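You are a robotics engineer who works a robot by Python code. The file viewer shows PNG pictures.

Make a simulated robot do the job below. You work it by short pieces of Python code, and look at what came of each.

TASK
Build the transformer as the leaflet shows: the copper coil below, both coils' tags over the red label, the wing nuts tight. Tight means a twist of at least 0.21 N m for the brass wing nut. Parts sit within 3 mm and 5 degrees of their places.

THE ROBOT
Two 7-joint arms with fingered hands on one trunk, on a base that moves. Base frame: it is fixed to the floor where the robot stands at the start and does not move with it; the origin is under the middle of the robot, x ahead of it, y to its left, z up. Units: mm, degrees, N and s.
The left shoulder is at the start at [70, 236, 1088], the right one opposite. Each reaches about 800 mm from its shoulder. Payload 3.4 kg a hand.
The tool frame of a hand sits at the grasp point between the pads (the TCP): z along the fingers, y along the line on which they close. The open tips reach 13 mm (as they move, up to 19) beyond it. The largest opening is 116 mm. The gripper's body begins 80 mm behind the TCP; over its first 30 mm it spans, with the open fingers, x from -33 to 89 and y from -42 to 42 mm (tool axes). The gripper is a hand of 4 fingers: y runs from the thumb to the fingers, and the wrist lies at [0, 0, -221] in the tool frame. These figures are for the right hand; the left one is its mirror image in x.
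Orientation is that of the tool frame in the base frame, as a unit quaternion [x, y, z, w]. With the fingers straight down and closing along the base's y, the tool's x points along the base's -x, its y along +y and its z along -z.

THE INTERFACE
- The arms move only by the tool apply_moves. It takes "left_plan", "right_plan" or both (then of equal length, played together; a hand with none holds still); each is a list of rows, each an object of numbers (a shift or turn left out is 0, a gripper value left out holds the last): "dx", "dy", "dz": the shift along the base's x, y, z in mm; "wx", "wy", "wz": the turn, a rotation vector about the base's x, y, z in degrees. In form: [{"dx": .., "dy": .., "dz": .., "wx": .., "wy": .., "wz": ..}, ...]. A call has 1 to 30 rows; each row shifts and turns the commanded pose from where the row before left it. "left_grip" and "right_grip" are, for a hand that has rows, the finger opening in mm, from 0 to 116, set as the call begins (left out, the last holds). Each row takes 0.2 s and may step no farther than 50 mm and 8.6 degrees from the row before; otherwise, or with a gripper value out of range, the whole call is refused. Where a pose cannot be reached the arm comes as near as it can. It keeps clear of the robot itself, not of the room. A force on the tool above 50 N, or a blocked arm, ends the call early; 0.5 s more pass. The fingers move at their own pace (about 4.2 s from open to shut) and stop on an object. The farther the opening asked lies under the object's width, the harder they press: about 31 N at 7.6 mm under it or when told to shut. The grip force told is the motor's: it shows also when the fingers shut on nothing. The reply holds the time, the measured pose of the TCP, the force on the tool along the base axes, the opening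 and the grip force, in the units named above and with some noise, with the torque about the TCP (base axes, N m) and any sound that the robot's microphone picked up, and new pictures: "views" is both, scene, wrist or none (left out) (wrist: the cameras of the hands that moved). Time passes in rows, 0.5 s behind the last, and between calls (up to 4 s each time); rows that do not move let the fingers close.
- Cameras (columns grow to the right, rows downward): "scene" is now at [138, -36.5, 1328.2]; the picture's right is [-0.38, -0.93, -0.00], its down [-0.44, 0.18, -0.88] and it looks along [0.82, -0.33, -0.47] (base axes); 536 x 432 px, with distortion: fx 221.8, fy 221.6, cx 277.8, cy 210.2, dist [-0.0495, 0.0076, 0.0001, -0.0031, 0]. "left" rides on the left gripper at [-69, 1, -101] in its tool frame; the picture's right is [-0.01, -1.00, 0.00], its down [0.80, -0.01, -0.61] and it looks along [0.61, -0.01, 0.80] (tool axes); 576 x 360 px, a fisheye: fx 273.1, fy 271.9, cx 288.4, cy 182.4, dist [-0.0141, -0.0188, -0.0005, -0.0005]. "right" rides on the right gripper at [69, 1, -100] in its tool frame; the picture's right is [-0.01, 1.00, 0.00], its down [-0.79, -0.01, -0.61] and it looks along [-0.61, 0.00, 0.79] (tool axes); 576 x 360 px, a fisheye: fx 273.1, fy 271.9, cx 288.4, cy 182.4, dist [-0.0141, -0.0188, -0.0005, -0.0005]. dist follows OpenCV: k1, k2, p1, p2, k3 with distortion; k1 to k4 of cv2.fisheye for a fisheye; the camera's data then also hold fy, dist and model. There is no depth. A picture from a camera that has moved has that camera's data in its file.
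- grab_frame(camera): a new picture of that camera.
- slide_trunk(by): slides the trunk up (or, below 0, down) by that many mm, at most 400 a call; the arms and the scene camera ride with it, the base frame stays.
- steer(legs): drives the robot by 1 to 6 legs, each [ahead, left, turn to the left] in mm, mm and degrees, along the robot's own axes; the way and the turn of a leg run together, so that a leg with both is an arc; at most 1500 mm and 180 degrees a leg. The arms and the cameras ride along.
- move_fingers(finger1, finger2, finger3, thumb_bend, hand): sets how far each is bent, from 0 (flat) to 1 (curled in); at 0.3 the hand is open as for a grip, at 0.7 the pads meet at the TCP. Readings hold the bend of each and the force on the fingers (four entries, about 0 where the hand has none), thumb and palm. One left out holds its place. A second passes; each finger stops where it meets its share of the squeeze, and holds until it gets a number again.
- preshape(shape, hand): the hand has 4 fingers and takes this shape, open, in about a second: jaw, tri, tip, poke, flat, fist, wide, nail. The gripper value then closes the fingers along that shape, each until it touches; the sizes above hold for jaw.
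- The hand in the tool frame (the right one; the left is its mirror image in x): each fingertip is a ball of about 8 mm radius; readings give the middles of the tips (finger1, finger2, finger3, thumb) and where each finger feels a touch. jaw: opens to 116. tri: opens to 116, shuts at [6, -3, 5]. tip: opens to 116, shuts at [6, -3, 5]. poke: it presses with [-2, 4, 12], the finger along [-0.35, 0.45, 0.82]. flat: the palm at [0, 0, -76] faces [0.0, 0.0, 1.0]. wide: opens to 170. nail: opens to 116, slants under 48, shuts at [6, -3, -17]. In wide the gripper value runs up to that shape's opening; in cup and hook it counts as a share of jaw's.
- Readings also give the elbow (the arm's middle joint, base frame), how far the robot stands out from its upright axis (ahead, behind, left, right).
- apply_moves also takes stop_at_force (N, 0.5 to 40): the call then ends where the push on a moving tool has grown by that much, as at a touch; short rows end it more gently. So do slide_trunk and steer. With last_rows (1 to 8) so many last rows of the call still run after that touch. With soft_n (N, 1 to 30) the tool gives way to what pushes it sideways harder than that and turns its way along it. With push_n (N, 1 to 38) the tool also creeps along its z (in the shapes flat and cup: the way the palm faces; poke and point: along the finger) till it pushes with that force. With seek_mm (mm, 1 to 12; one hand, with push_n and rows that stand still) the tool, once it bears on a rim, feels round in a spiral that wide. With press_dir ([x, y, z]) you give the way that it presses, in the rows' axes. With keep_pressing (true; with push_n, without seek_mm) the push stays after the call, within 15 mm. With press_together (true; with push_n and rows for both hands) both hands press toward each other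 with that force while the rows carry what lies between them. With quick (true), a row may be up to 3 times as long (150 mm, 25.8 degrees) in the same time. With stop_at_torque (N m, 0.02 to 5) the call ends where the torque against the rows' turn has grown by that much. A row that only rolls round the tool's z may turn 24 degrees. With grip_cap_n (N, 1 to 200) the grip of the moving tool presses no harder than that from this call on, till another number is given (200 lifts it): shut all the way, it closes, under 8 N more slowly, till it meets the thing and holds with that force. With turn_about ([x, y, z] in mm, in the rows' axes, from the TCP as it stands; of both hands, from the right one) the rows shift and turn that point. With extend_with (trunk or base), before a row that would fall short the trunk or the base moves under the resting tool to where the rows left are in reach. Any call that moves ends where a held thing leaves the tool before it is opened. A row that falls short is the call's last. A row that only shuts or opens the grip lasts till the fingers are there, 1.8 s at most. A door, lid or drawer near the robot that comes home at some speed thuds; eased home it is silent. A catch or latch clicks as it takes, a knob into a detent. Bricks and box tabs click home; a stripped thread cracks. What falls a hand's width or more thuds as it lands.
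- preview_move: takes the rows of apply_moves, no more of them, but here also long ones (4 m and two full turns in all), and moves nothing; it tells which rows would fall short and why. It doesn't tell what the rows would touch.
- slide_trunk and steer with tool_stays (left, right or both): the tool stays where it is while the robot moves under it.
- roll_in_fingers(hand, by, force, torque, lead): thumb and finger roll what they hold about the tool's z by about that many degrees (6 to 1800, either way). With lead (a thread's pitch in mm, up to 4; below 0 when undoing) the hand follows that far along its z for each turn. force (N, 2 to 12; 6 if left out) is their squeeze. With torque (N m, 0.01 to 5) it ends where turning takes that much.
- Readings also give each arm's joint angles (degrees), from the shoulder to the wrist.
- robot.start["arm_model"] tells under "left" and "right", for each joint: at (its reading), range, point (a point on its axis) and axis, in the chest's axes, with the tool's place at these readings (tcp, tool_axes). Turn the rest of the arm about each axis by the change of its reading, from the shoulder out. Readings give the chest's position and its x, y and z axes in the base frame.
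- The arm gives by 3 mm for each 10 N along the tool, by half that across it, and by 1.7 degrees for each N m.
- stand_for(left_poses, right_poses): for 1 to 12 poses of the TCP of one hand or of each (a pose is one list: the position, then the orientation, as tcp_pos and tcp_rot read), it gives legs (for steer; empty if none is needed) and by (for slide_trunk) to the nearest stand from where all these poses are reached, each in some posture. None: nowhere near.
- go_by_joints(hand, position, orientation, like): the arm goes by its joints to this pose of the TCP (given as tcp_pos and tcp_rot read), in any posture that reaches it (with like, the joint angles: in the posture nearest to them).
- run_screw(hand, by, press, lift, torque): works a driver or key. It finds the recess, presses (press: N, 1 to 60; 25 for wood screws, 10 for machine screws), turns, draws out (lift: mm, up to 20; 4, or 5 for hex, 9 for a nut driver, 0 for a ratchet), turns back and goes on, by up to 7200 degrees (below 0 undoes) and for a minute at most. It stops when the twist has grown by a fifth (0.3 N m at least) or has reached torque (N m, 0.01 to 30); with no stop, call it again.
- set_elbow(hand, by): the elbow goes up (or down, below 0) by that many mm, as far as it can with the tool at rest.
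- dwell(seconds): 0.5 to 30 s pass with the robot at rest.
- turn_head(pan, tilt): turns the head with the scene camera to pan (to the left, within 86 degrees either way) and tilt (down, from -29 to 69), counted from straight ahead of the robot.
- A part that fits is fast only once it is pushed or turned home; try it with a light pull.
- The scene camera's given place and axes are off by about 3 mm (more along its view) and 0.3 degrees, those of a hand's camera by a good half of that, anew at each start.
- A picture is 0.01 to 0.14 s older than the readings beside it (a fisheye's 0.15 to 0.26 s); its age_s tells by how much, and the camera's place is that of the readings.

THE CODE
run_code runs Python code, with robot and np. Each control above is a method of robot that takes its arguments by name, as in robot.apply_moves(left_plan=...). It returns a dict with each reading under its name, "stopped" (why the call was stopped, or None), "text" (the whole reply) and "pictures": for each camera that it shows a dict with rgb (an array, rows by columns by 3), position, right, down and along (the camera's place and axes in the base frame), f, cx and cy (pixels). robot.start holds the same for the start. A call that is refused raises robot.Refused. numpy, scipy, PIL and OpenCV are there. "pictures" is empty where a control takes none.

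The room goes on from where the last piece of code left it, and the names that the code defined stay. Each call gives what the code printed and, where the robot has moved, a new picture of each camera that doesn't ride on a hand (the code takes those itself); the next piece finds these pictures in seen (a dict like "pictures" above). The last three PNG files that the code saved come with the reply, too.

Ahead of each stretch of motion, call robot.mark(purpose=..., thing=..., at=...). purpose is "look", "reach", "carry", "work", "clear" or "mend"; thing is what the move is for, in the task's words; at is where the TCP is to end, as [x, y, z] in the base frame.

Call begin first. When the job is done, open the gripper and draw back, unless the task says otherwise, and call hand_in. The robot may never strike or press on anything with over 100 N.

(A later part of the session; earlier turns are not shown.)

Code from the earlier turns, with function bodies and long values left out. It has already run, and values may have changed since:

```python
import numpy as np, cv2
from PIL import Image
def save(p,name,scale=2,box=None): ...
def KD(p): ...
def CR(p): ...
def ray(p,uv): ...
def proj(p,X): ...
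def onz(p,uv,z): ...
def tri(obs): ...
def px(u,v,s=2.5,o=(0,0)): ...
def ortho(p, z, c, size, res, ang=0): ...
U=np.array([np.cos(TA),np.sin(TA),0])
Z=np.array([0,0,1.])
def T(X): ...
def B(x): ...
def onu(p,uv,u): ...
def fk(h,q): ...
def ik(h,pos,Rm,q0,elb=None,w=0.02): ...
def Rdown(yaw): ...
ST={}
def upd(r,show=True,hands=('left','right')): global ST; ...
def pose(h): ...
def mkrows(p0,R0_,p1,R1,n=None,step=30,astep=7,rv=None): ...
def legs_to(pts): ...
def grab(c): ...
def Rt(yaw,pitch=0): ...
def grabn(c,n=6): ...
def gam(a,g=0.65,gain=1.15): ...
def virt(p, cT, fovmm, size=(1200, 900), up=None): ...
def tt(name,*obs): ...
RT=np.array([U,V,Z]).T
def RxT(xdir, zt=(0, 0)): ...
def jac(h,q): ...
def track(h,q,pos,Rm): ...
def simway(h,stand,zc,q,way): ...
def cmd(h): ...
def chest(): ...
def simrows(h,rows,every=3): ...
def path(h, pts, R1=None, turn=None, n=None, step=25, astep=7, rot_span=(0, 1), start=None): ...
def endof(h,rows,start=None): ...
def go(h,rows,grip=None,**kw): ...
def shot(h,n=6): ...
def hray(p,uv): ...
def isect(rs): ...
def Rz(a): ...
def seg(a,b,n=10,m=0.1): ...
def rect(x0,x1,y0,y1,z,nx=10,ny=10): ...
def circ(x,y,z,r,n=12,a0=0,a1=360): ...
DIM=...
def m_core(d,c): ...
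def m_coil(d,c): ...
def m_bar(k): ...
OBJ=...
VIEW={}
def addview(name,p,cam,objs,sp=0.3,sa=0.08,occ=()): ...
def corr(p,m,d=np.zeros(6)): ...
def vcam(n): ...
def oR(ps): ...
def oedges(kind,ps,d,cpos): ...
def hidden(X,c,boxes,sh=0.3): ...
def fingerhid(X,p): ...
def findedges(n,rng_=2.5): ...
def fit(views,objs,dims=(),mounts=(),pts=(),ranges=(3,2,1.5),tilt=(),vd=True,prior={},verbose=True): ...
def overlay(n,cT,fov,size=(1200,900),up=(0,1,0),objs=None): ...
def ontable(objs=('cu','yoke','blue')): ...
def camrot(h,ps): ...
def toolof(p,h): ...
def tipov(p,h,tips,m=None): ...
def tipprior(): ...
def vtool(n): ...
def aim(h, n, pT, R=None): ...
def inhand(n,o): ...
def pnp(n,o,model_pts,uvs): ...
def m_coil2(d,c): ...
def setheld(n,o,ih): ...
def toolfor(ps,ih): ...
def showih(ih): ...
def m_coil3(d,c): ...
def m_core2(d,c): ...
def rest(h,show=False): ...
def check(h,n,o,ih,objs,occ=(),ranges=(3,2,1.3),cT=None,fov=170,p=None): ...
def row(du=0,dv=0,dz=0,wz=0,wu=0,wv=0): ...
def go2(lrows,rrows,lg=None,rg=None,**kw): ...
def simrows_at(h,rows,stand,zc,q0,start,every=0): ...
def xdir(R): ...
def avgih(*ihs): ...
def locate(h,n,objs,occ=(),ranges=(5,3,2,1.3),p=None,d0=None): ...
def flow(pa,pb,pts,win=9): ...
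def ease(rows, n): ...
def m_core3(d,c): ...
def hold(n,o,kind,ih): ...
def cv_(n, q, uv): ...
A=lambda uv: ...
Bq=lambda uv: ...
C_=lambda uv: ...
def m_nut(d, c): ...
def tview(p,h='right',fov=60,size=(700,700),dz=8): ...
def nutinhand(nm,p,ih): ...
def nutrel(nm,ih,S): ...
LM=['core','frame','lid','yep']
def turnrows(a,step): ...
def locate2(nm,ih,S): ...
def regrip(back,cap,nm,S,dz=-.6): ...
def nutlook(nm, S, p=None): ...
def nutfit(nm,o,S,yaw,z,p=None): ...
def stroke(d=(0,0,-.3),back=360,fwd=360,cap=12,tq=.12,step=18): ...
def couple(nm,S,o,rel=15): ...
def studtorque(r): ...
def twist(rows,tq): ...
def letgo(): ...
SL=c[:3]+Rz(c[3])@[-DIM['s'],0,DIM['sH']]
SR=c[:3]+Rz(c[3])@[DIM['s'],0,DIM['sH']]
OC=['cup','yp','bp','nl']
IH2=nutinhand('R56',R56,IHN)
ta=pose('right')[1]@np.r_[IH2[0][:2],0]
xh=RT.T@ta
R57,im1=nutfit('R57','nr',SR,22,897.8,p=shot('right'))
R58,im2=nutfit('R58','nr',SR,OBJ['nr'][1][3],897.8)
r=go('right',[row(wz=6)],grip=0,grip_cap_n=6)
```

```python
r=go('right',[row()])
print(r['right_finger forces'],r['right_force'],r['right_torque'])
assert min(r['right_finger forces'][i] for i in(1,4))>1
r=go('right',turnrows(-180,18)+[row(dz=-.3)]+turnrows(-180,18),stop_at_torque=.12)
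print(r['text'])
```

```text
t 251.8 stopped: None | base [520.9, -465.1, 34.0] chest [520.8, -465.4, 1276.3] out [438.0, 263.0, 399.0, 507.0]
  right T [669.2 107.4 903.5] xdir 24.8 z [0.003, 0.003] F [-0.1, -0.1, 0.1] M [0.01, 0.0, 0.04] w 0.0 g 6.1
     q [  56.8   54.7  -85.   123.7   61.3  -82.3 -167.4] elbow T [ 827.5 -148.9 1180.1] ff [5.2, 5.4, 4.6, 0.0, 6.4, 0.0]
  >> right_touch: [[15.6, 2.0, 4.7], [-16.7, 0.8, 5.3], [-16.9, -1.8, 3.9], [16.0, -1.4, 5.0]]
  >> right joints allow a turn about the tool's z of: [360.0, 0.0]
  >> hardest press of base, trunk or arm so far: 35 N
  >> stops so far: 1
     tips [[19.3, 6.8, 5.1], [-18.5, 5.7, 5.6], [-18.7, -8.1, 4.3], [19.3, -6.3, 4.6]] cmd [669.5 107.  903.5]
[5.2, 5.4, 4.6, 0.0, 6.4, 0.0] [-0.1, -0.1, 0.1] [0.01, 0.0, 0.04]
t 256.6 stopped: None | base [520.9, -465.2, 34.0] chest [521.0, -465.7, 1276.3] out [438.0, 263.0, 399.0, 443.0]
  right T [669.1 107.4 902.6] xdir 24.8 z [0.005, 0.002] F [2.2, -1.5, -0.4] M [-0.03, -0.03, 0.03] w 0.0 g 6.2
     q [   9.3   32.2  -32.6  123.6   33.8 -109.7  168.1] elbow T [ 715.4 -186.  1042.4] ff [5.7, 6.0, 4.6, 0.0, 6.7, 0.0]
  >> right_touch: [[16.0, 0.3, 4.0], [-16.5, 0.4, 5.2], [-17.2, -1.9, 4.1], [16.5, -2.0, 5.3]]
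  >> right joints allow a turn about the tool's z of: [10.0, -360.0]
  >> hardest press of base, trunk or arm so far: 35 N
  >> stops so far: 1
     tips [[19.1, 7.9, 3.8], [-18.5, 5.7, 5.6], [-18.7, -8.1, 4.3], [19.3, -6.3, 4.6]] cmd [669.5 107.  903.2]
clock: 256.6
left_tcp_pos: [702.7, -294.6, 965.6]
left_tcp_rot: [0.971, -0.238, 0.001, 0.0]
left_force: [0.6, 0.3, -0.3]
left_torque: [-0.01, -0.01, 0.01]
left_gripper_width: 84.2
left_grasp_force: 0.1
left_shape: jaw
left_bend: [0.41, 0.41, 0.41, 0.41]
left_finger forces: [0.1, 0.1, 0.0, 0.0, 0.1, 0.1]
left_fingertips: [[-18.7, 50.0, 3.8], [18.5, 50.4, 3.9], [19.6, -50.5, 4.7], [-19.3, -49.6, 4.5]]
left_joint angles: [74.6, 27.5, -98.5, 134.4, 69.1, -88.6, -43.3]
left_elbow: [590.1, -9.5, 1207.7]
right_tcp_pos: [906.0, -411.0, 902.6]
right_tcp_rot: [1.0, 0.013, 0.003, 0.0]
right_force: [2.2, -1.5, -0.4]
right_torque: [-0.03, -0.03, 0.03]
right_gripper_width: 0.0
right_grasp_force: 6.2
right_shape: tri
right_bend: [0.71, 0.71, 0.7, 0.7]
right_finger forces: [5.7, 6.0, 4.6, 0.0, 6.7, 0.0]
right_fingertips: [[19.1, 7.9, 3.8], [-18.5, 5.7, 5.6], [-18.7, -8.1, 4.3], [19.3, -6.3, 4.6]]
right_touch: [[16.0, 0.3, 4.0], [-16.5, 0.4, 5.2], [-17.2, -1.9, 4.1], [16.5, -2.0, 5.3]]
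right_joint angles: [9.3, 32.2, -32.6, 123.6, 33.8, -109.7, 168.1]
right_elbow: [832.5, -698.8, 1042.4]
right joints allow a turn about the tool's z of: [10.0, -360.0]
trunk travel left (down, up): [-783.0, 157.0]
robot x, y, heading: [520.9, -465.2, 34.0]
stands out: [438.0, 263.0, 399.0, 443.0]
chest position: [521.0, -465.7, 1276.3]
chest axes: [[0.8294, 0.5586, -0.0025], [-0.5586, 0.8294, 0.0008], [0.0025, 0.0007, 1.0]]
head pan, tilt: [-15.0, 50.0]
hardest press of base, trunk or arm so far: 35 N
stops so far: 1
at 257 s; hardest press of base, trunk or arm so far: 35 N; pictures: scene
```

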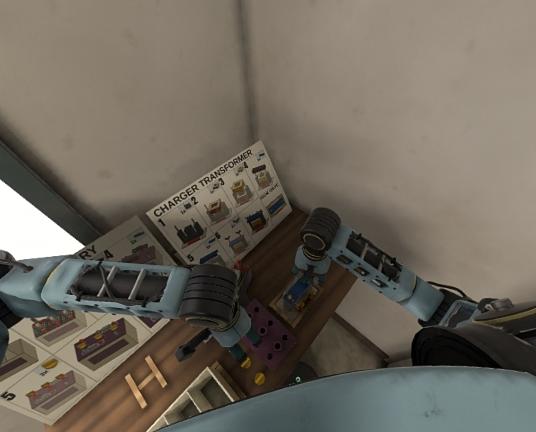

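```python
r=stroke(d=(0,0,-.3),cap=6)
print(r['right_finger forces'],r['right_force'],r['right_torque'])
```

```text
t 257.8 stopped: None | base [520.8, -465.1, 34.0] chest [520.2, -465.5, 1276.3] out [437.0, 263.0, 399.0, 442.0]
  right T [667.4 105.9 902.5] xdir 24.8 z [0.002, 0.001] F [-0.4, 0.5, 0.0] M [0.03, -0.01, -0.01] w 24.9 g 0.2
     q [   9.3   32.1  -32.5  123.6   33.9 -109.8  168.2] elbow T [ 715.4 -186.  1042.4] ff [0.0, 0.0, 0.0, 0.0, 0.0, 0.0]
  >> right joints allow a turn about the tool's z of: [10.0, -360.0]
  >> hardest press of base, trunk or arm so far: 35 N
  >> stops so far: 1
     tips [[18.7, 21.5, 4.8], [-19.3, 20.8, 4.9], [-18.4, -19.9, 4.8], [18.9, -20.4, 5.4]] cmd [669.5 107.  903.2]
t 261.6 stopped: None | base [520.9, -465.1, 34.0] chest [520.6, -465.6, 1276.6] out [439.0, 263.0, 399.0, 506.0]
  right T [667.7 106.9 903.4] xdir 24.9 z [0.001, -0.002] F [-0.1, 0.3, -0.1] M [0.02, 0.01, -0.01] w 25.7 g 0.0
     q [  57.2   54.5  -85.4  123.3   61.7  -82.2 -167.5] elbow T [ 825.2 -148.9 1181. ] ff [0.0, 0.0, 0.1, 0.1, 0.1, 0.0]
  >> right joints allow a turn about the tool's z of: [360.0, 0.0]
  >> hardest press of base, trunk or arm so far: 35 N
  >> stops so far: 1
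     tips [[18.9, 21.2, 4.7], [-19.3, 20.8, 4.9], [-19.2, -21.2, 4.8], [18.9, -20.4, 5.4]] cmd [669.5 107.  903.2]
t 263.3 stopped: None | base [520.9, -465.1, 34.0] chest [520.7, -465.5, 1276.6] out [439.0, 263.0, 399.0, 506.0]
  right T [668.2 106.9 903.2] xdir 24.8 z [0.001, -0.002] F [0.6, 0.5, 0.7] M [0.03, 0.02, 0.02] w 0.2 g 5.9
     q [  57.2   54.5  -85.4  123.3   61.7  -82.1 -167.5] elbow T [ 825.2 -148.9 1181. ] ff [4.2, 6.6, 5.8, 0.0, 5.3, 0.0]
  >> right_touch: [[14.8, 1.9, 4.0], [-18.0, 0.8, 5.3], [-17.8, -1.6, 4.7], [15.9, -1.5, 5.1]]
  >> right joints allow a turn about the tool's z of: [360.0, 0.0]
  >> hardest press of base, trunk or arm so far: 35 N
  >> stops so far: 1
     tips [[18.9, 7.3, 3.7], [-19.2, 6.9, 4.9], [-18.7, -7.6, 4.9], [18.7, -6.3, 5.0]] cmd [669.5 107.  902.9]
t 268.1 stopped: None | base [520.9, -465.2, 34.0] chest [521.0, -465.7, 1276.4] out [438.0, 263.0, 399.0, 445.0]
  right T [667.8 107.6 901.2] xdir 24.7 z [0.001, 0.003] F [2.3, 0.4, 0.2] M [-0.02, 0.0, 0.04] w 0.2 g 6.2
     q [   9.6   32.8  -32.8  123.4   34.7 -109.   168.5] elbow T [ 720.1 -185.7 1045.7] ff [5.1, 7.0, 5.9, 0.1, 6.3, 0.0]
  >> right_touch: [[16.6, 2.0, 4.1], [-16.4, 1.4, 5.9], [-17.1, -1.9, 4.6], [15.3, -1.0, 5.5]]
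  >> right joints allow a turn about the tool's z of: [10.0, -360.0]
  >> hardest press of base, trunk or arm so far: 35 N
  >> stops so far: 1
     tips [[18.9, 7.3, 3.7], [-19.2, 6.9, 6.2], [-18.5, -6.8, 4.4], [18.7, -6.3, 5.0]] cmd [669.5 107.  902.4]
[5.1, 7.0, 5.9, 0.1, 6.3, 0.0] [2.3, 0.4, 0.2] [-0.02, 0.0, 0.04]
at 268 s; hardest press of base, trunk or arm so far: 35 N; pictures: scene
```

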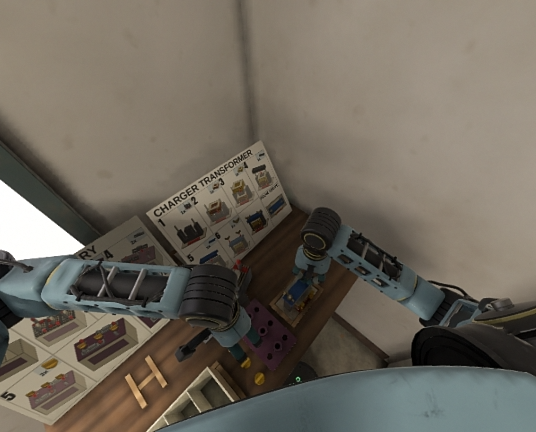

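```python
p,img=nutfit('nr3','nr',SR,27,896.3,p=shot('right'))
from PIL import Image
Image.fromarray(img).save('o.png') if isinstance(img,np.ndarray) else img.save('o.png')
```

```text
tool by cam [668.  106.6 900.9] xdir 25.1 F [2.3, 0.4, 0.2] M [-0.02, 0.0, 0.04] ff [5.1, 7.0, 5.9, 0.1, 6.3, 0.0]
nut [668.24, 106.7, 896.28, 23.44] bottom z 887.78
at 268 s; hardest press of base, trunk or arm so far: 35 N; pictures: o.png
```

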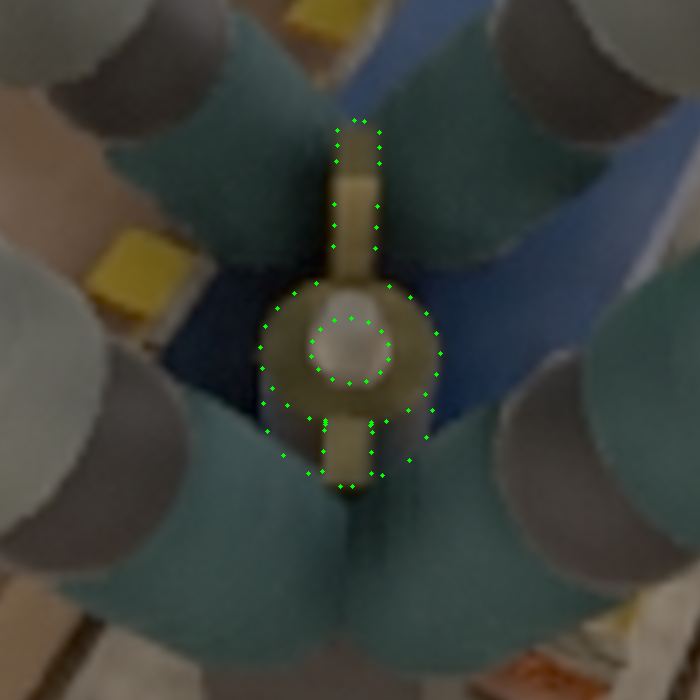

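```python
r=stroke(d=(0,0,0),cap=6)
print(r['right_finger forces'],r['right_force'],r['right_torque'])
p,img=nutfit('nr4','nr',SR,24,895.2,p=shot('right'))
Image.fromarray(img).save('o.png') if isinstance(img,np.ndarray) else img.save('o.png')
```

```text
t 269.3 stopped: None | base [520.8, -465.1, 34.0] chest [520.2, -465.5, 1276.4] out [438.0, 263.0, 399.0, 445.0]
  right T [667.  106.6 901.1] xdir 25.0 z [-0.001, 0.006] F [-0.7, -0.4, -0.6] M [0.01, -0.02, 0.01] w 25.6 g 0.2
     q [   9.7   32.8  -33.   123.5   34.7 -109.1  168.4] elbow T [ 714.7 -188.4 1044.8] ff [0.0, 0.0, 0.1, 0.1, 0.0, 0.0]
  >> right joints allow a turn about the tool's z of: [10.0, -360.0]
  >> hardest press of base, trunk or arm so far: 35 N
  >> stops so far: 1
     tips [[18.8, 21.2, 4.8], [-19.2, 21.2, 4.8], [-18.7, -20.8, 5.5], [20.0, -22.0, 5.3]] cmd [669.5 107.  902.4]
t 273.1 stopped: None | base [520.9, -465.1, 34.0] chest [520.6, -465.5, 1276.7] out [438.0, 263.0, 399.0, 506.0]
  right T [667.8 107.  901.7] xdir 24.8 z [0.002, 0.001] F [0.4, -0.8, -0.3] M [0.02, 0.01, 0.02] w 25.5 g 0.1
     q [  56.7   54.6  -85.1  123.4   61.4  -82.2 -167.6] elbow T [ 827.2 -148.7 1180.2] ff [0.1, 0.0, 0.1, 0.1, 0.1, 0.0]
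  >> right joints allow a turn about the tool's z of: [360.0, -10.0]
  >> hardest press of base, trunk or arm so far: 35 N
  >> stops so far: 1
     tips [[18.8, 21.2, 4.8], [-19.2, 21.2, 4.8], [-19.0, -22.3, 5.0], [20.0, -22.0, 5.3]] cmd [669.5 107.  902.4]
t 274.8 stopped: None | base [520.9, -465.1, 34.0] chest [520.8, -465.2, 1276.7] out [438.0, 263.0, 399.0, 506.0]
  right T [668.  107.4 901.3] xdir 24.7 z [-0.001, -0.003] F [0.4, 0.6, -0.1] M [-0.01, 0.01, 0.0] w 0.0 g 5.9
     q [  56.7   54.5  -85.1  123.3   61.4  -82.1 -167.5] elbow T [ 827.2 -148.7 1180.2] ff [4.8, 4.2, 5.4, 0.0, 4.9, 0.0]
  >> right_touch: [[16.0, 1.6, 3.7], [-17.5, 1.5, 3.6], [-16.9, -3.0, 4.3], [16.4, -0.5, 4.3]]
  >> right joints allow a turn about the tool's z of: [360.0, -10.0]
  >> hardest press of base, trunk or arm so far: 35 N
  >> stops so far: 1
     tips [[19.1, 7.5, 3.8], [-18.6, 6.6, 3.5], [-19.2, -7.1, 4.5], [19.1, -6.0, 3.8]] cmd [669.5 107.  902.4]
t 279.6 stopped: None | base [520.9, -465.1, 34.0] chest [520.4, -464.6, 1277.8] out [438.0, 263.0, 399.0, 449.0]
  right T [668.4 106.  899.7] xdir 24.9 z [0.004, -0.0] F [-1.0, 1.1, 0.0] M [0.03, -0.04, 0.02] w 0.0 g 5.6
     q [  10.5   33.9  -34.1  123.1   35.6 -108.3  169.3] elbow T [ 723.9 -183.9 1050.4] ff [4.0, 5.3, 4.7, 0.1, 5.6, 0.0]
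  >> right_touch: [[16.5, 0.4, 4.1], [-16.9, 2.4, 3.7], [-16.8, -0.5, 3.8], [16.2, -1.9, 4.2]]
  >> right joints allow a turn about the tool's z of: [10.0, -360.0]
  >> hardest press of base, trunk or arm so far: 35 N
  >> stops so far: 1
     tips [[19.1, 7.5, 3.8], [-18.6, 6.6, 3.5], [-19.2, -7.1, 4.5], [18.8, -6.7, 4.3]] cmd [669.5 107.  901.9]
[4.0, 5.3, 4.7, 0.1, 5.6, 0.0] [-1.0, 1.1, 0.0] [0.03, -0.04, 0.02]
tool by cam [668.1 106.8 900.4] xdir 25.3 F [-1.0, 1.1, 0.0] M [0.03, -0.04, 0.02] ff [4.0, 5.3, 4.7, 0.1, 5.6, 0.0]
nut [668.16, 106.9, 895.13, 25.93] bottom z 886.63
at 280 s; hardest press of base, trunk or arm so far: 35 N; pictures: scene, o.png
```

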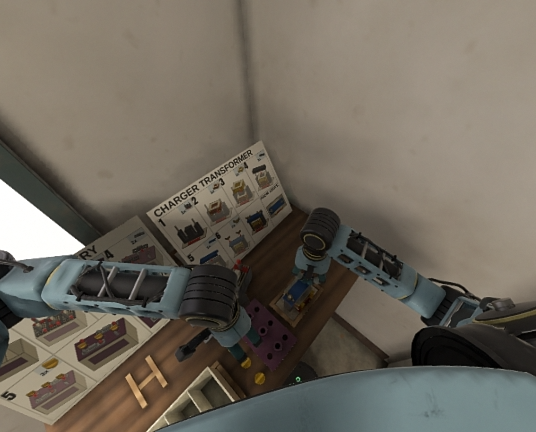

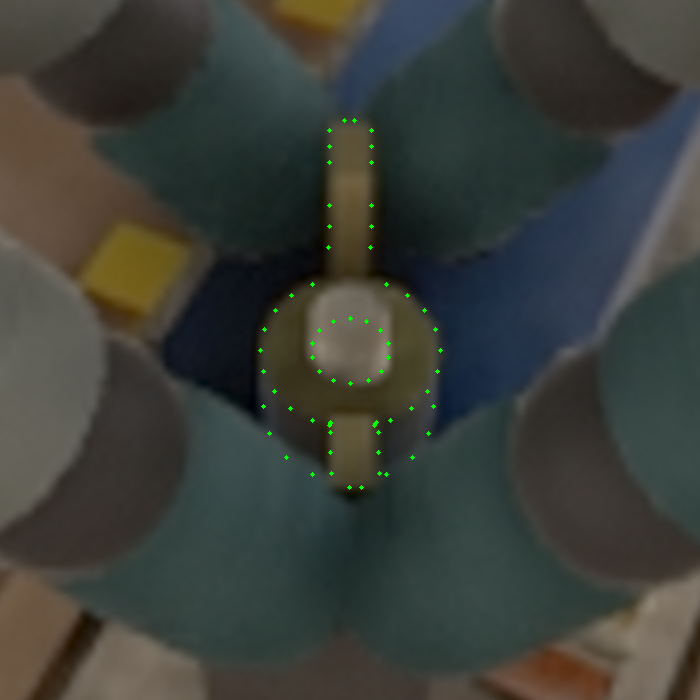

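```python
print(OBJ['nl'],OBJ['nr'])
print([k for k in VIEW.keys()][-40:])
print(DIM)
```

```text
['nut', array([588.5, 107.1, 894.5,  82. ,   0. ,   0. ])] ['nut', array([668.2, 106.9, 895.1,  25.9,   0. ,   0. ])]
['R32n', 'R34n', 'R35', 'R35n', 'R36', 'R36n', 'R37', 'R37n', 'R38', 'R38n', 'R39', 'R41', 'R42', 'R42n', 'R43', 'R43n', 'R44', 'R45', 'R46', 'R46n', 'R47', 'R47n', 'R48', 'R49', 'R50', 'R52', 'R53', 'R54n', 'R55', 'R55n', 'R56', 'R56n', 'R57', 'R57n', 'R58', 'R58n', 'nr3', 'nr3n', 'nr4', 'nr4n']
{'cW': 47.82077819371498, 'cD': 12.955363827153592, 'ca': 15.807221261213787, 'cb': 31.64126895619048, 'cH': 64.72398815449185, 'cwin': 47, 's': 39.9250397861052, 'sr': 2.9817111260742113, 'sH': 31.931138145872215, 'lw': 29.95562973384907, 'l0': 17.038690951832212, 'l1': 36, 'kx': 31.166764227433326, 'ky': 28.598457699708945, 'hx': 16.270767643207826, 'hy': 13.505831096702645, 'kH': 23.21193769225213, 't0': 17.730099444558462, 't1': 27.239761699200393, 'ty': 38.01611388618619, 'tz': 1.9184233344548434, 'yL': 47.930585636680526, 'yD': 12.991268802582459, 'yH': 15.350435977873596, 'yr': 3.5863118777692136, 'bL': 52.0794398777808, 'bD': 16.86084322817295, 'bH': 13.383850861414215, 'br': 3.5, 'tfo': 1.2095868180563671, 'tfi': -0.43374107422150926, 'fx': 73.06941116025128, 'fy': 48.07668302404853, 'px_': 50.181680720050075, 'py_': 84.4180428233713, 'bv': 0.4000000000000001, 'sc': 0.8, 'nR': 7.043271471595063, 'nr': 3.0864411873781896, 'nL': 16.625728991203264, 'nT': 1.6724937386755565, 'nW': 8.2, 'nH': 8.5, 'nS': 11.2}
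at 280 s; hardest press of base, trunk or arm so far: 35 N; pictures: none, as the robot has not moved
```

```python
import cv2
print(VIEW['R43'].keys())
ims=[]
for nm,S in [('R42',SL),('R43',SL),('R44',SL),('R45',SL),('R46',SL),('R47',SL),('nr3',SR),('nr4',SR)]:
    V=VIEW[nm];p_=V['p']
    im=virt(p_,np.r_[S[:2],896],24,(380,380),up=RT.T@-vtool(nm)[1][:,0])
    im=im[0] if isinstance(im,tuple) else im
    im=np.array(im['rgb'] if isinstance(im,dict) else im).copy()
    im=np.clip(im*1.5,0,255).astype(np.uint8)
    cv2.putText(im,nm,(5,20),0,.7,(255,255,255),2);ims.append(im);print(nm,T(vtool(nm)[0]),xdir(vtool(nm)[1]))
Image.fromarray(np.vstack([np.hstack(ims[:4]),np.hstack(ims[4:])])).save('o.png')
```

```text
dict_keys(['p', 'cam', 'objs', 'occ', 'd', 'sp', 'sa'])
Traceback (most recent call last):
  File "code94", line 6, in <module>
    im=virt(p_,np.r_[S[:2],896],24,(380,380),up=RT.T@-vtool(nm)[1][:,0])
  File "code12", line 12, in virt
    d=B(cT)-p['position']; dist=np.linalg.norm(d); d/=dist
      ~^^^^
  File "code5", line 7, in B
    def B(x): x=np.array(x,float); return TO+x[...,0:1]*U+x[...,1:2]*V+x[...,2:3]*Z
                                                          ~~~~~~~~~~^~
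TypeError: unsupported operand type(s) for *: 'float' and 'dict'
at 280 s; hardest press of base, trunk or arm so far: 35 N; pictures: none, as the robot has not moved
```

```python
V=RT[:,1].copy();print(U*1000,V*1000,np.cross(Z,U)*1000,T(B(SR)),T(cmd('right')[0]))
def _cmp(lst):
    ims=[]
    for nm,S in lst:
        p_=VIEW[nm]['p']
        im=virt(p_,np.r_[S[:2],896],45,(380,380),up=RT.T@-vtool(nm)[1][:,0])
        im=im[0] if isinstance(im,tuple) else im
        im=np.array(im['rgb'] if isinstance(im,dict) else im).copy()
        im=np.clip(im*1.5,0,255).astype(np.uint8)
        cv2.putText(im,nm,(5,20),0,.7,(255,255,255),2);ims.append(im);print(nm,T(vtool(nm)[0]),xdir(vtool(nm)[1]))
    Image.fromarray(np.vstack([np.hstack(ims[:4]),np.hstack(ims[4:])])).save('o.png')
_cmp([('R42',SL),('R43',SL),('R44',SL),('R45',SL),('R46',SL),('R47',SL),('nr3',SR),('nr4',SR)])
```

```text
[ 918.4 -395.5    0. ] [395.5 918.4   0. ] [395.5 918.4  -0. ] [668.2 106.9 900.1] [669.5 107.  901.9]
R42 [587.3 106.2 904.2] 56.98697540522646
R43 [588.7 107.8 904.3] -97.78178489806275
R44 [588.8 107.1 902.7] 39.487466302333814
R45 [588.1 107.  901.3] 40.2327367288498
R46 [588.1 106.8 901.2] 40.297937564937065
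R47 [587.3 127.  903.2] -86.54125874905621
nr3 [668.  106.6 900.9] 25.135401952526337
nr4 [668.1 106.8 900.4] 25.26357567290806
at 280 s; hardest press of base, trunk or arm so far: 35 N; pictures: o.png
```

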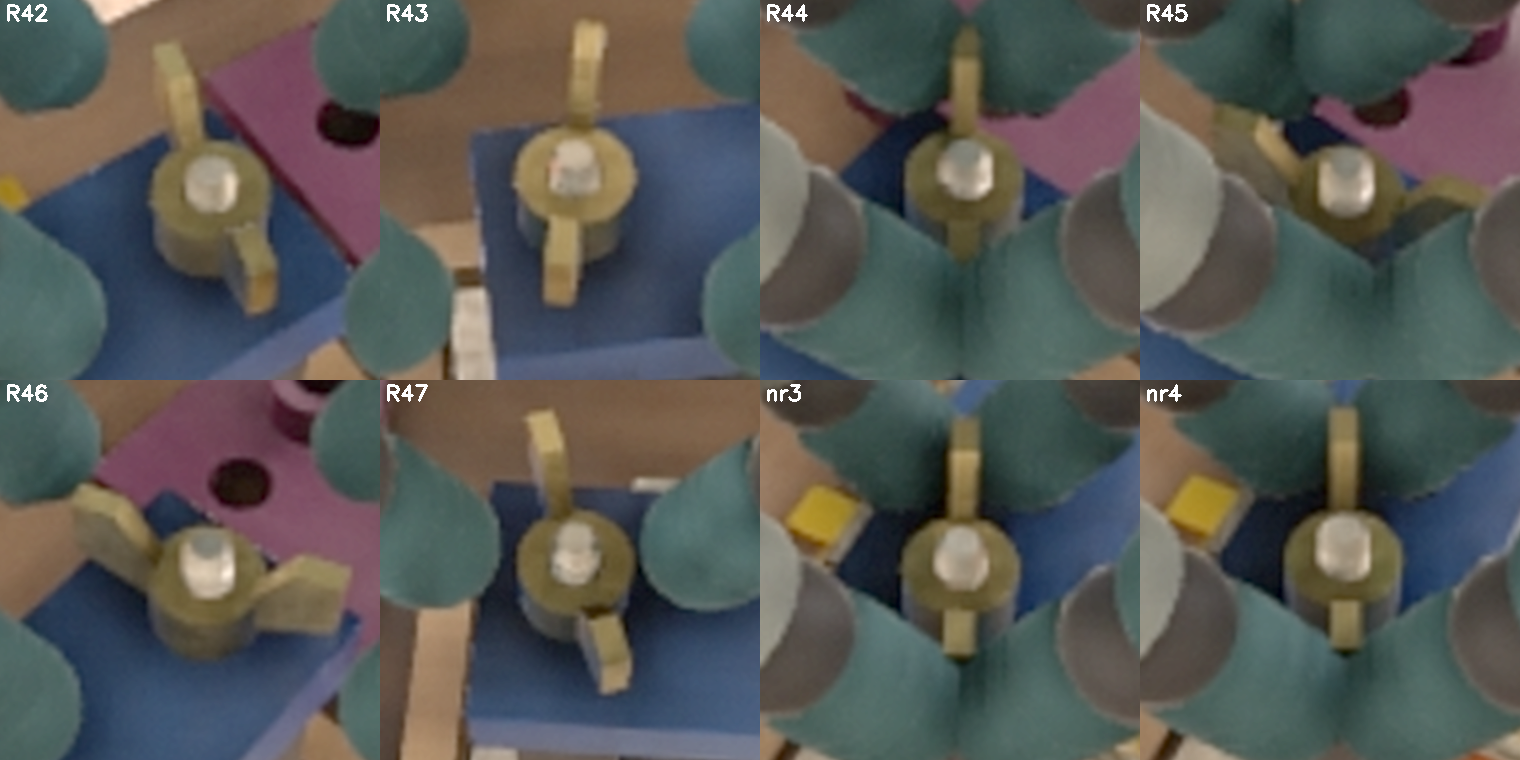

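```python
ps=OBJ['nr'][1].copy();off=T(cmd('right')[0])-T(vtool('nr4')[0]);print(off)
back=(ps[3]-20-xdir(vtool('nr4')[1]))%180+180;print(back)
r=go('right',[row()],grip=26)
r=go('right',turnrows(back,23.9));assert r['stopped'] is None and T(r['right_elbow'])[0]<848
xh=RT.T@cmd('right')[1][:,0];tg=np.r_[SR[:2],902.8]-19*xh;d=tg+off-T(cmd('right')[0]);print(d)
r=go('right',[row(*(d/3))]*3,grip=14,grip_cap_n=31)
p,img=nutfit('nr5','nr',SR,26,895.1,p=shot('right'))
Image.fromarray(img).save('o.png') if isinstance(img,np.ndarray) else img.save('o.png')
```

```text
[1.5 0.2 1.5]
340.6703409039818
t 284.9 stopped: None | base [520.9, -465.1, 34.0] chest [520.3, -465.0, 1277.8] out [438.0, 263.0, 399.0, 449.0]
  right T [668.6 106.  900.2] xdir 25.0 z [0.004, -0.0] F [-0.8, 0.2, -0.6] M [-0.02, 0.0, 0.01] w 26.7 g 0.1
     q [  10.6   33.9  -34.2  123.1   35.6 -108.4  169.3] elbow T [ 724.4 -182.2 1048.9] ff [0.0, 0.1, 0.1, 0.0, 0.0, 0.0]
  >> right joints allow a turn about the tool's z of: [10.0, -360.0]
  >> hardest press of base, trunk or arm so far: 35 N
  >> stops so far: 1
     tips [[19.1, 21.7, 4.5], [-19.0, 20.8, 3.9], [-18.8, -21.4, 3.2], [19.1, -21.1, 4.9]] cmd [669.5 107.  901.9]
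t 288.5 stopped: None | base [520.9, -465.1, 34.0] chest [520.7, -465.0, 1277.4] out [419.0, 263.0, 399.0, 506.0]
  right T [667.8 106.9 900.7] xdir 5.4 z [0.001, -0.004] F [-0.2, -0.1, -0.1] M [0.01, -0.03, -0.01] w 27.0 g 0.1
     q [  55.4   54.4  -83.7  123.2   61.1  -82.9 -148.6] elbow T [ 823.7 -149.  1176.6] ff [0.1, 0.0, 0.0, 0.0, 0.0, 0.0]
  >> right joints allow a turn about the tool's z of: [350.0, -20.0]
  >> hardest press of base, trunk or arm so far: 35 N
  >> stops so far: 1
     tips [[19.1, 21.7, 4.5], [-19.0, 20.8, 3.9], [-18.8, -21.4, 3.2], [19.1, -21.1, 4.9]] cmd [669.5 107.  901.9]
[-18.8  -1.6   2.3]
t 289.7 stopped: None | base [520.9, -465.1, 34.0] chest [520.6, -465.1, 1277.3] out [407.0, 263.0, 399.0, 500.0]
  right T [649.3 104.8 904.5] xdir 5.2 z [0.0, -0.002] F [-0.5, -0.5, 0.4] M [-0.01, 0.02, 0.03] w 13.6 g 0.0
     q [  55.1   52.5  -84.1  125.    60.   -84.4 -144.9] elbow T [ 822.4 -139.5 1169.8] ff [0.1, 0.0, 0.1, 0.0, 0.0, 0.0]
  >> right joints allow a turn about the tool's z of: [350.0, -30.0]
  >> hardest press of base, trunk or arm so far: 35 N
  >> stops so far: 1
     tips [[18.7, 15.5, 5.4], [-19.1, 13.8, 4.4], [-18.6, -12.7, 4.6], [19.0, -15.9, 4.8]] cmd [650.7 105.4 904.2]
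tool by cam [650.7 104.5 903.5] xdir 5.2 F [-0.5, -0.5, 0.4] M [-0.01, 0.02, 0.03] ff [0.1, 0.0, 0.1, 0.0, 0.0, 0.0]
nut [668.15, 106.78, 894.91, 25.26] bottom z 886.41
at 290 s; hardest press of base, trunk or arm so far: 35 N; pictures: scene, o.png
```

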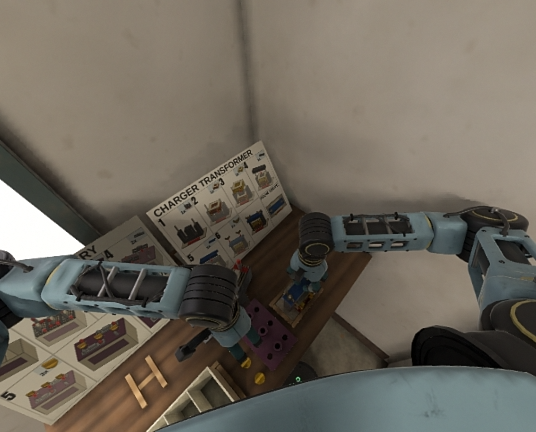

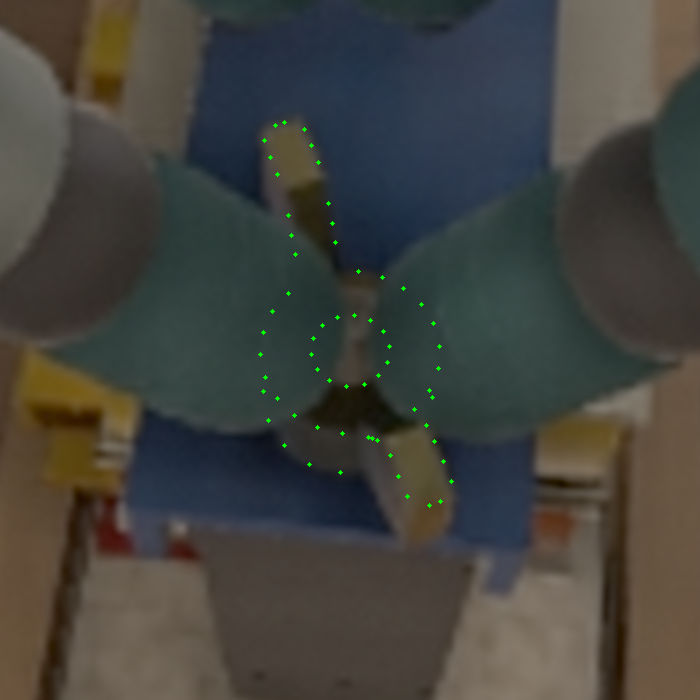

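```python
xh=pose('right')[1][:,0]
r=go('right',[row(wz=-8,dz=-1.2/30)]*30,turn_about=(19*xh).tolist(),stop_at_torque=.12)
print('torque about stud %.3f'%studtorque(r),r['stopped'])
print('pivot',T(pose('right')[0]+19*pose('right')[1][:,0]))
p=shot('right');save(p,'r.png',2)
```

```text
t 294.2 stopped: stopped in row 19 (right hand): the torque grew by the amount asked; the commanded pose is now the measured one | base [520.9, -465.1, 34.0] chest [519.4, -464.5, 1276.3] out [421.0, 263.0, 399.0, 502.0]
  right T [682.2 118.2 904. ] xdir -138.6 z [-0.01, -0.004] F [-1.0, 1.1, 0.3] M [-0.02, 0.03, 0.06] w 13.8 g 0.0
     q [ 39.6  50.7 -63.8 119.6  57.1 -91.2 -12.8] elbow T [ 806.4 -160.3 1135.8] ff [4.5, 0.0, 0.0, 0.1, 3.2, 0.0]
  >> right_touch: [[13.3, 12.1, 4.8], -, -, [24.6, -11.8, 4.9]]
  >> right joints allow a turn about the tool's z of: [210.0, -160.0]
  >> hardest press of base, trunk or arm so far: 35 N
  >> stops so far: 1
  >> stopped in row 19 (right hand): the torque grew by the amount asked; the commanded pose is now the measured one
     tips [[18.7, 15.5, 5.4], [-18.7, 14.8, 4.4], [-18.9, -14.1, 3.5], [18.9, -14.8, 4.6]] cmd [682.2 118.2 904. ]
torque about stud 0.086 stopped in row 19 (right hand): the torque grew by the amount asked; the commanded pose is now the measured one
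pivot [667.9 105.6 904.2]
at 294 s; hardest press of base, trunk or arm so far: 35 N; pictures: scene, r.png
```

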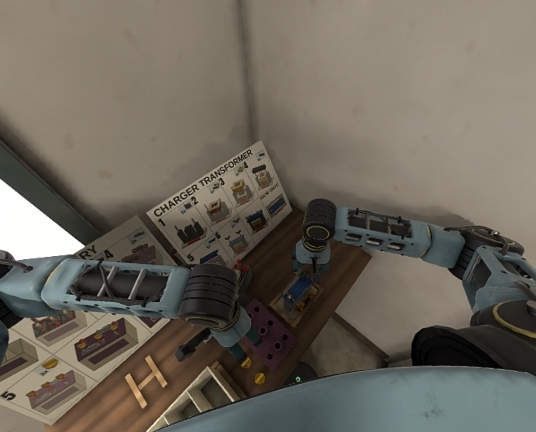

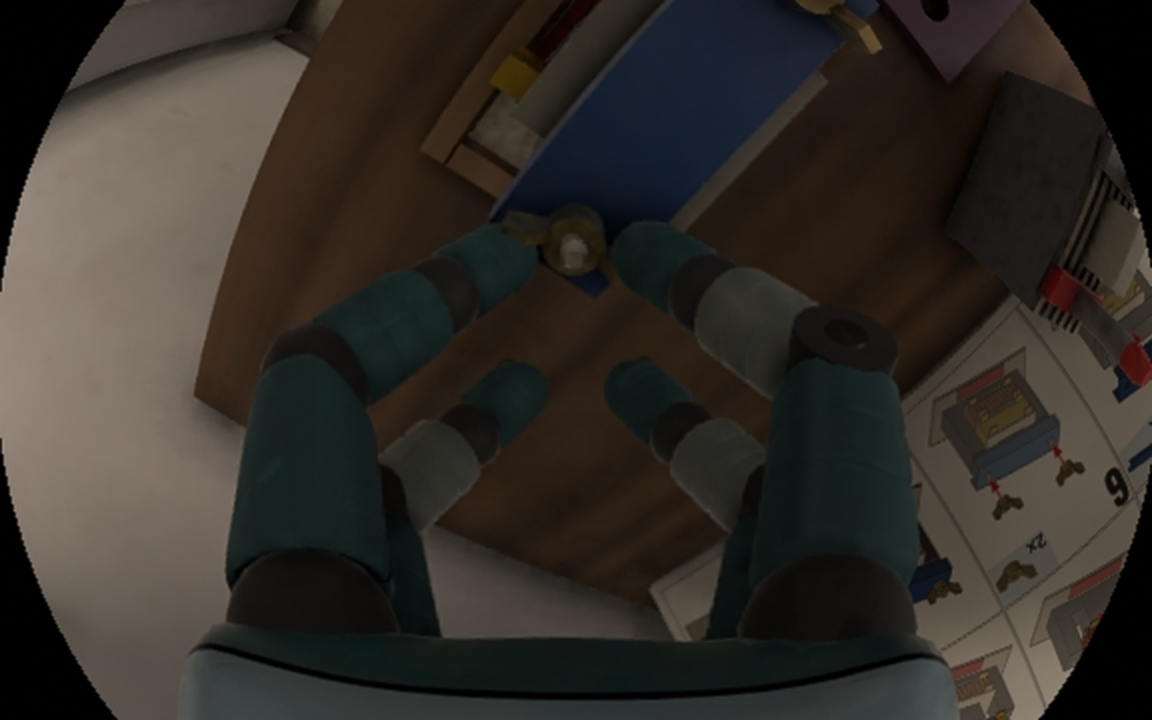

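```python
r=twist([row(wz=-2,dz=-.08)]*16,0.21)
print(ST['right_finger forces'],ST['right_torque'],ST['right_force'])
p=shot('right');save(p,'r.png',2)
```

```text
t 299.8 stopped: stopped in row 15 (right hand): the torque grew by the amount asked; the commanded pose is now the measured one | base [520.9, -465.1, 34.0] chest [519.3, -464.3, 1276.3] out [424.0, 263.0, 399.0, 507.0]
  right T [686.2 110.7 902.9] xdir -165.2 z [-0.015, -0.005] F [-0.4, 2.0, 1.7] M [0.04, 0.05, 0.27] w 13.8 g 0.2
     q [ 35.3  51.7 -59.4 120.8  56.2 -91.9  11.9] elbow T [ 802.1 -173.6 1131. ] ff [10.5, 0.0, 0.0, 0.0, 9.5, 0.0]
  >> right_touch: [[14.5, 13.7, 5.1], -, -, [22.3, -13.1, 5.0]]
  >> right joints allow a turn about the tool's z of: [180.0, -190.0]
  >> hardest press of base, trunk or arm so far: 35 N
  >> stops so far: 1
  >> stopped in row 15 (right hand): the torque grew by the amount asked; the commanded pose is now the measured one
     tips [[18.7, 15.5, 5.4], [-18.7, 14.8, 4.4], [-18.9, -14.1, 3.5], [17.9, -14.4, 5.6]] cmd [686.2 110.7 902.9]
torque about stud 0.306
t 300.4 stopped: None | base [520.9, -465.1, 34.0] chest [519.4, -464.3, 1276.3] out [424.0, 263.0, 399.0, 507.0]
  right T [686.2 110.9 902.9] xdir -165.1 z [-0.016, -0.003] F [0.0, 0.0, 1.8] M [0.06, 0.02, 0.3] w 14.6 g 0.1
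     q [ 35.3  51.7 -59.5 120.8  56.1 -91.9  11.9] elbow T [ 802.1 -173.6 1131. ] ff [12.0, 0.1, 0.0, 0.0, 11.7, 0.0]
  >> right_touch: [[13.7, 13.5, 5.1], -, -, [23.0, -12.9, 5.1]]
  >> hardest press of base, trunk or arm so far: 35 N
  >> stops so far: 1
at rest 0.300
[12.0, 0.1, 0.0, 0.0, 11.7, 0.0] [0.06, 0.02, 0.3] [0.0, 0.0, 1.8]
at 300 s; hardest press of base, trunk or arm so far: 35 N; pictures: scene, r.png
```

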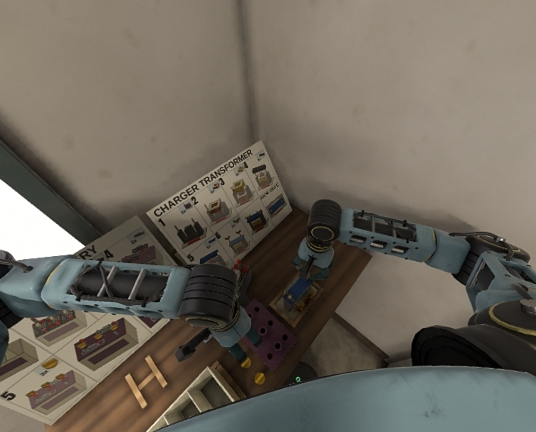

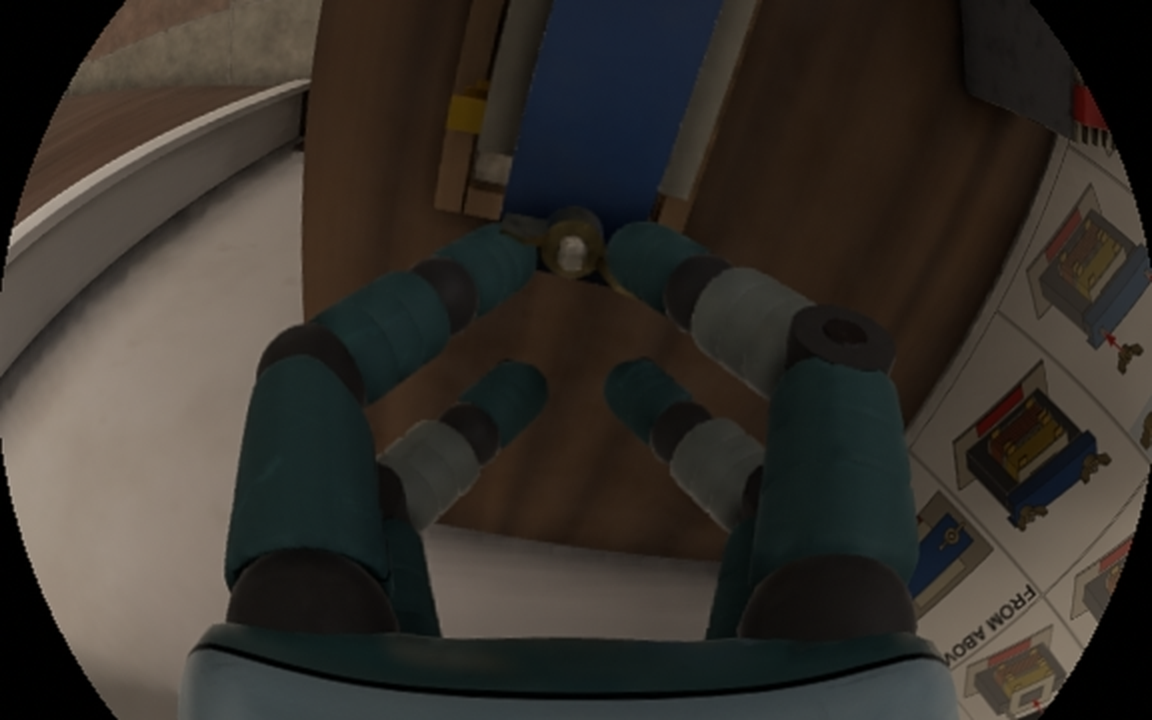

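```python
rows=[row(wz=6),row(wz=6,dz=4),row(wz=4,dz=12),row(wz=4,dz=14),row(0,-5,18,6),row(0,-12,20,8),row(0,-16,18,8),row(0,-14,12,7),row(0,-8,6,4)]
print(simrows('right',rows,0))
xh=pose('right')[1][:,0]
a=np.radians(-165+53);endT=np.array([668-19*np.cos(a),106-55-19*np.sin(a),903+104])
print(endT)
robot.mark(purpose="clear",thing="second wing nut",at=B(endT).tolist())
r=go('right',rows,grip=40,turn_about=(19*xh).tolist())
p=shot('right');save(p,'r.png',2)
pl=shot('left');save(pl,'l.png',2)
```

```text
sim 8 [ 684.   56. 1009.] [ 45.  67. -54. 139.  75. -98. -34.] err 0 elbow [ 828. -209. 1197.]
828.1683118665414
[ 675.1   68.6 1007. ]
t 302.6 stopped: None | base [520.9, -465.1, 34.0] chest [519.4, -464.8, 1276.3] out [387.0, 263.0, 399.0, 535.0]
  right T [ 675.8   69.7 1006.1] xdir -112.5 z [-0.003, -0.009] F [0.5, 0.0, 0.9] M [0.0, 0.01, 0.0] w 40.8 g 0.0
     q [  45.6   61.5  -55.4  138.    72.7 -100.9  -31.5] elbow T [ 827.7 -191.9 1185.2] ff [0.0, 0.1, 0.0, 0.0, 0.0, 0.1]
  >> right joints allow a turn about the tool's z of: [210.0, -140.0]
  >> hardest press of base, trunk or arm so far: 35 N
  >> stops so far: 1
     tips [[18.8, 27.7, 4.9], [-19.2, 28.1, 4.7], [-19.2, -28.3, 3.8], [19.5, -29.5, 4.5]] cmd [ 675.8   69.7 1006.1]
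at 303 s; hardest press of base, trunk or arm so far: 35 N; pictures: scene, r.png, l.png
```

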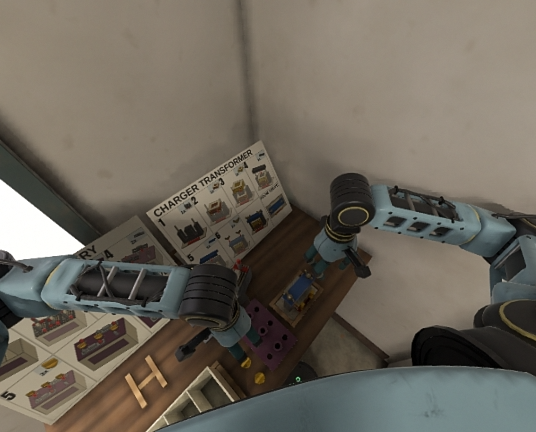

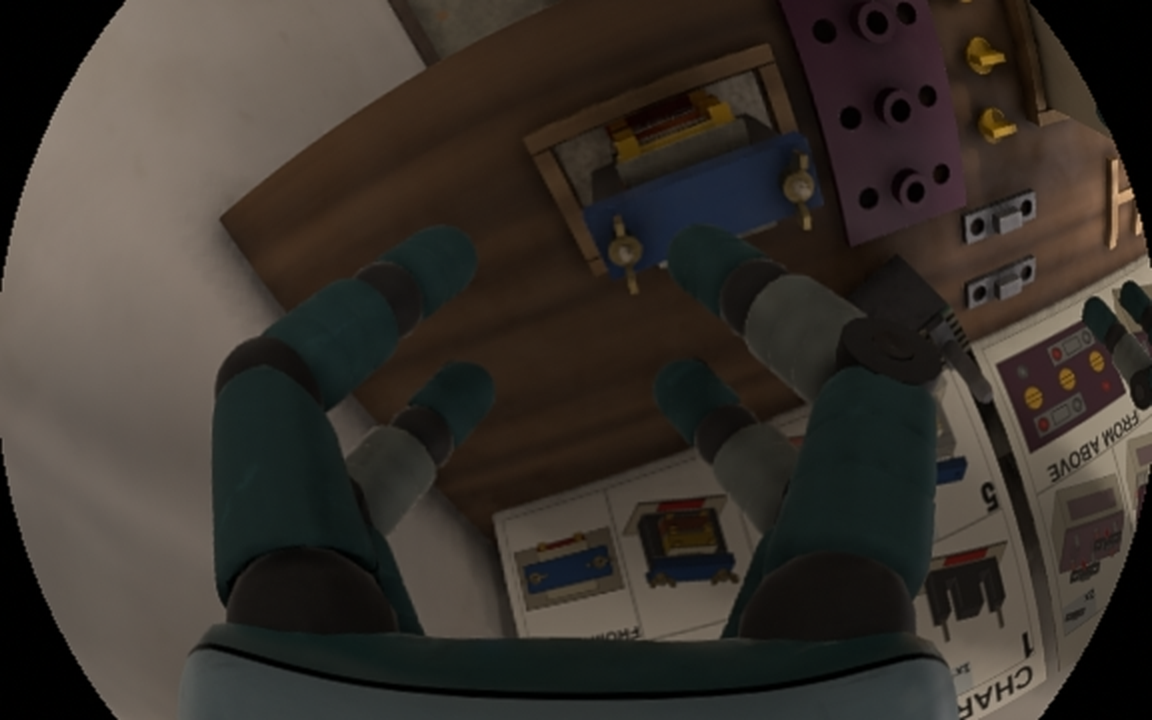

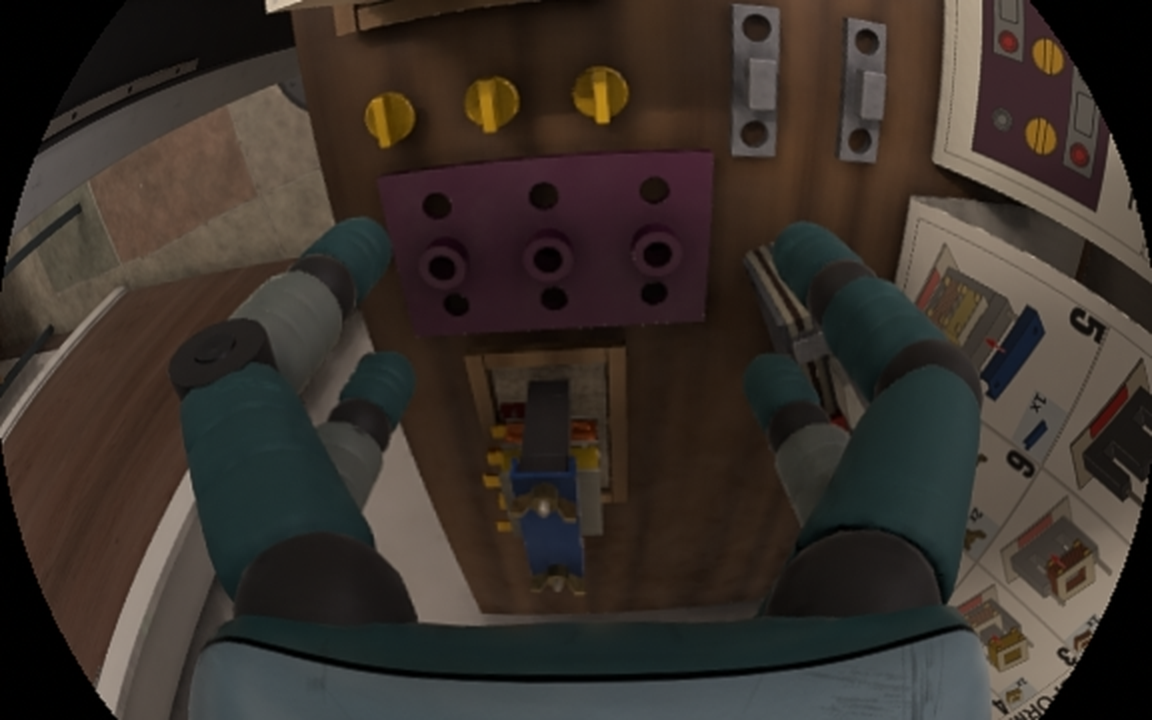

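```python
p=shot('right');pl=shot('left')
print({k:np.round(OBJ[k][1],1).tolist() for k in ['core','cup','yep','yp','bp','nl','nr']},LM,OC)
addview('fin',p,'right',LM,sp=1,sa=.15,occ=OC);fit(['fin'],[],ranges=(4,2.5,1.3),verbose=False);print(VIEW['fin']['d'])
def _g(im):
    im=im[0] if isinstance(im,tuple) else im
    return np.clip(np.array(im['rgb'] if isinstance(im,dict) else im)*1.9,0,255).astype(np.uint8)
a_=_g(virt(p,np.array([628,107,850.]),36,(750,750),up=np.array([0,1.,0])))
b_=_g(virt(pl,np.array([628,107,850.]),28,(750,750),up=np.array([0,0,1.])))
Image.fromarray(np.hstack([a_,b_])).save('o.png')
OBJ['nr'][1][2:4]=[894.3,80]
addview('fin2',p,'right',['core','cup','yep','yp','bp','nl','nr'],occ=OC);VIEW['fin2']['d']=VIEW['fin']['d'].copy()
Image.fromarray(_g(overlay('fin2',np.array([628,107,850.]),36,(900,900),up=np.array([0,1.,0])))).save('o2.png')
```

```text
{'core': [628.2, 106.9, 868.2, -0.0, 0.0, 0.0], 'cup': [627.6, 107.5, 842.7, 180.6, 0.0, 0.0], 'yep': [627.6, 107.5, 865.9, 180.6, 0.0, 0.0], 'yp': [628.2, 107.2, 883.5, 0.2, 0.0, 0.0], 'bp': [628.3, 106.2, 885.6, 0.1, 0.0, 0.0], 'nl': [588.5, 107.1, 894.5, 82.0, 0.0, 0.0], 'nr': [668.1, 106.8, 894.9, 25.3, 0.0, 0.0]} ['core', 'frame', 'lid', 'yep'] ['cup', 'yp', 'bp', 'nl']
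[-0.6  3.8 -2.  -0.3 -0.1  0.6]
at 303 s; hardest press of base, trunk or arm so far: 35 N; pictures: o.png, o2.png
```

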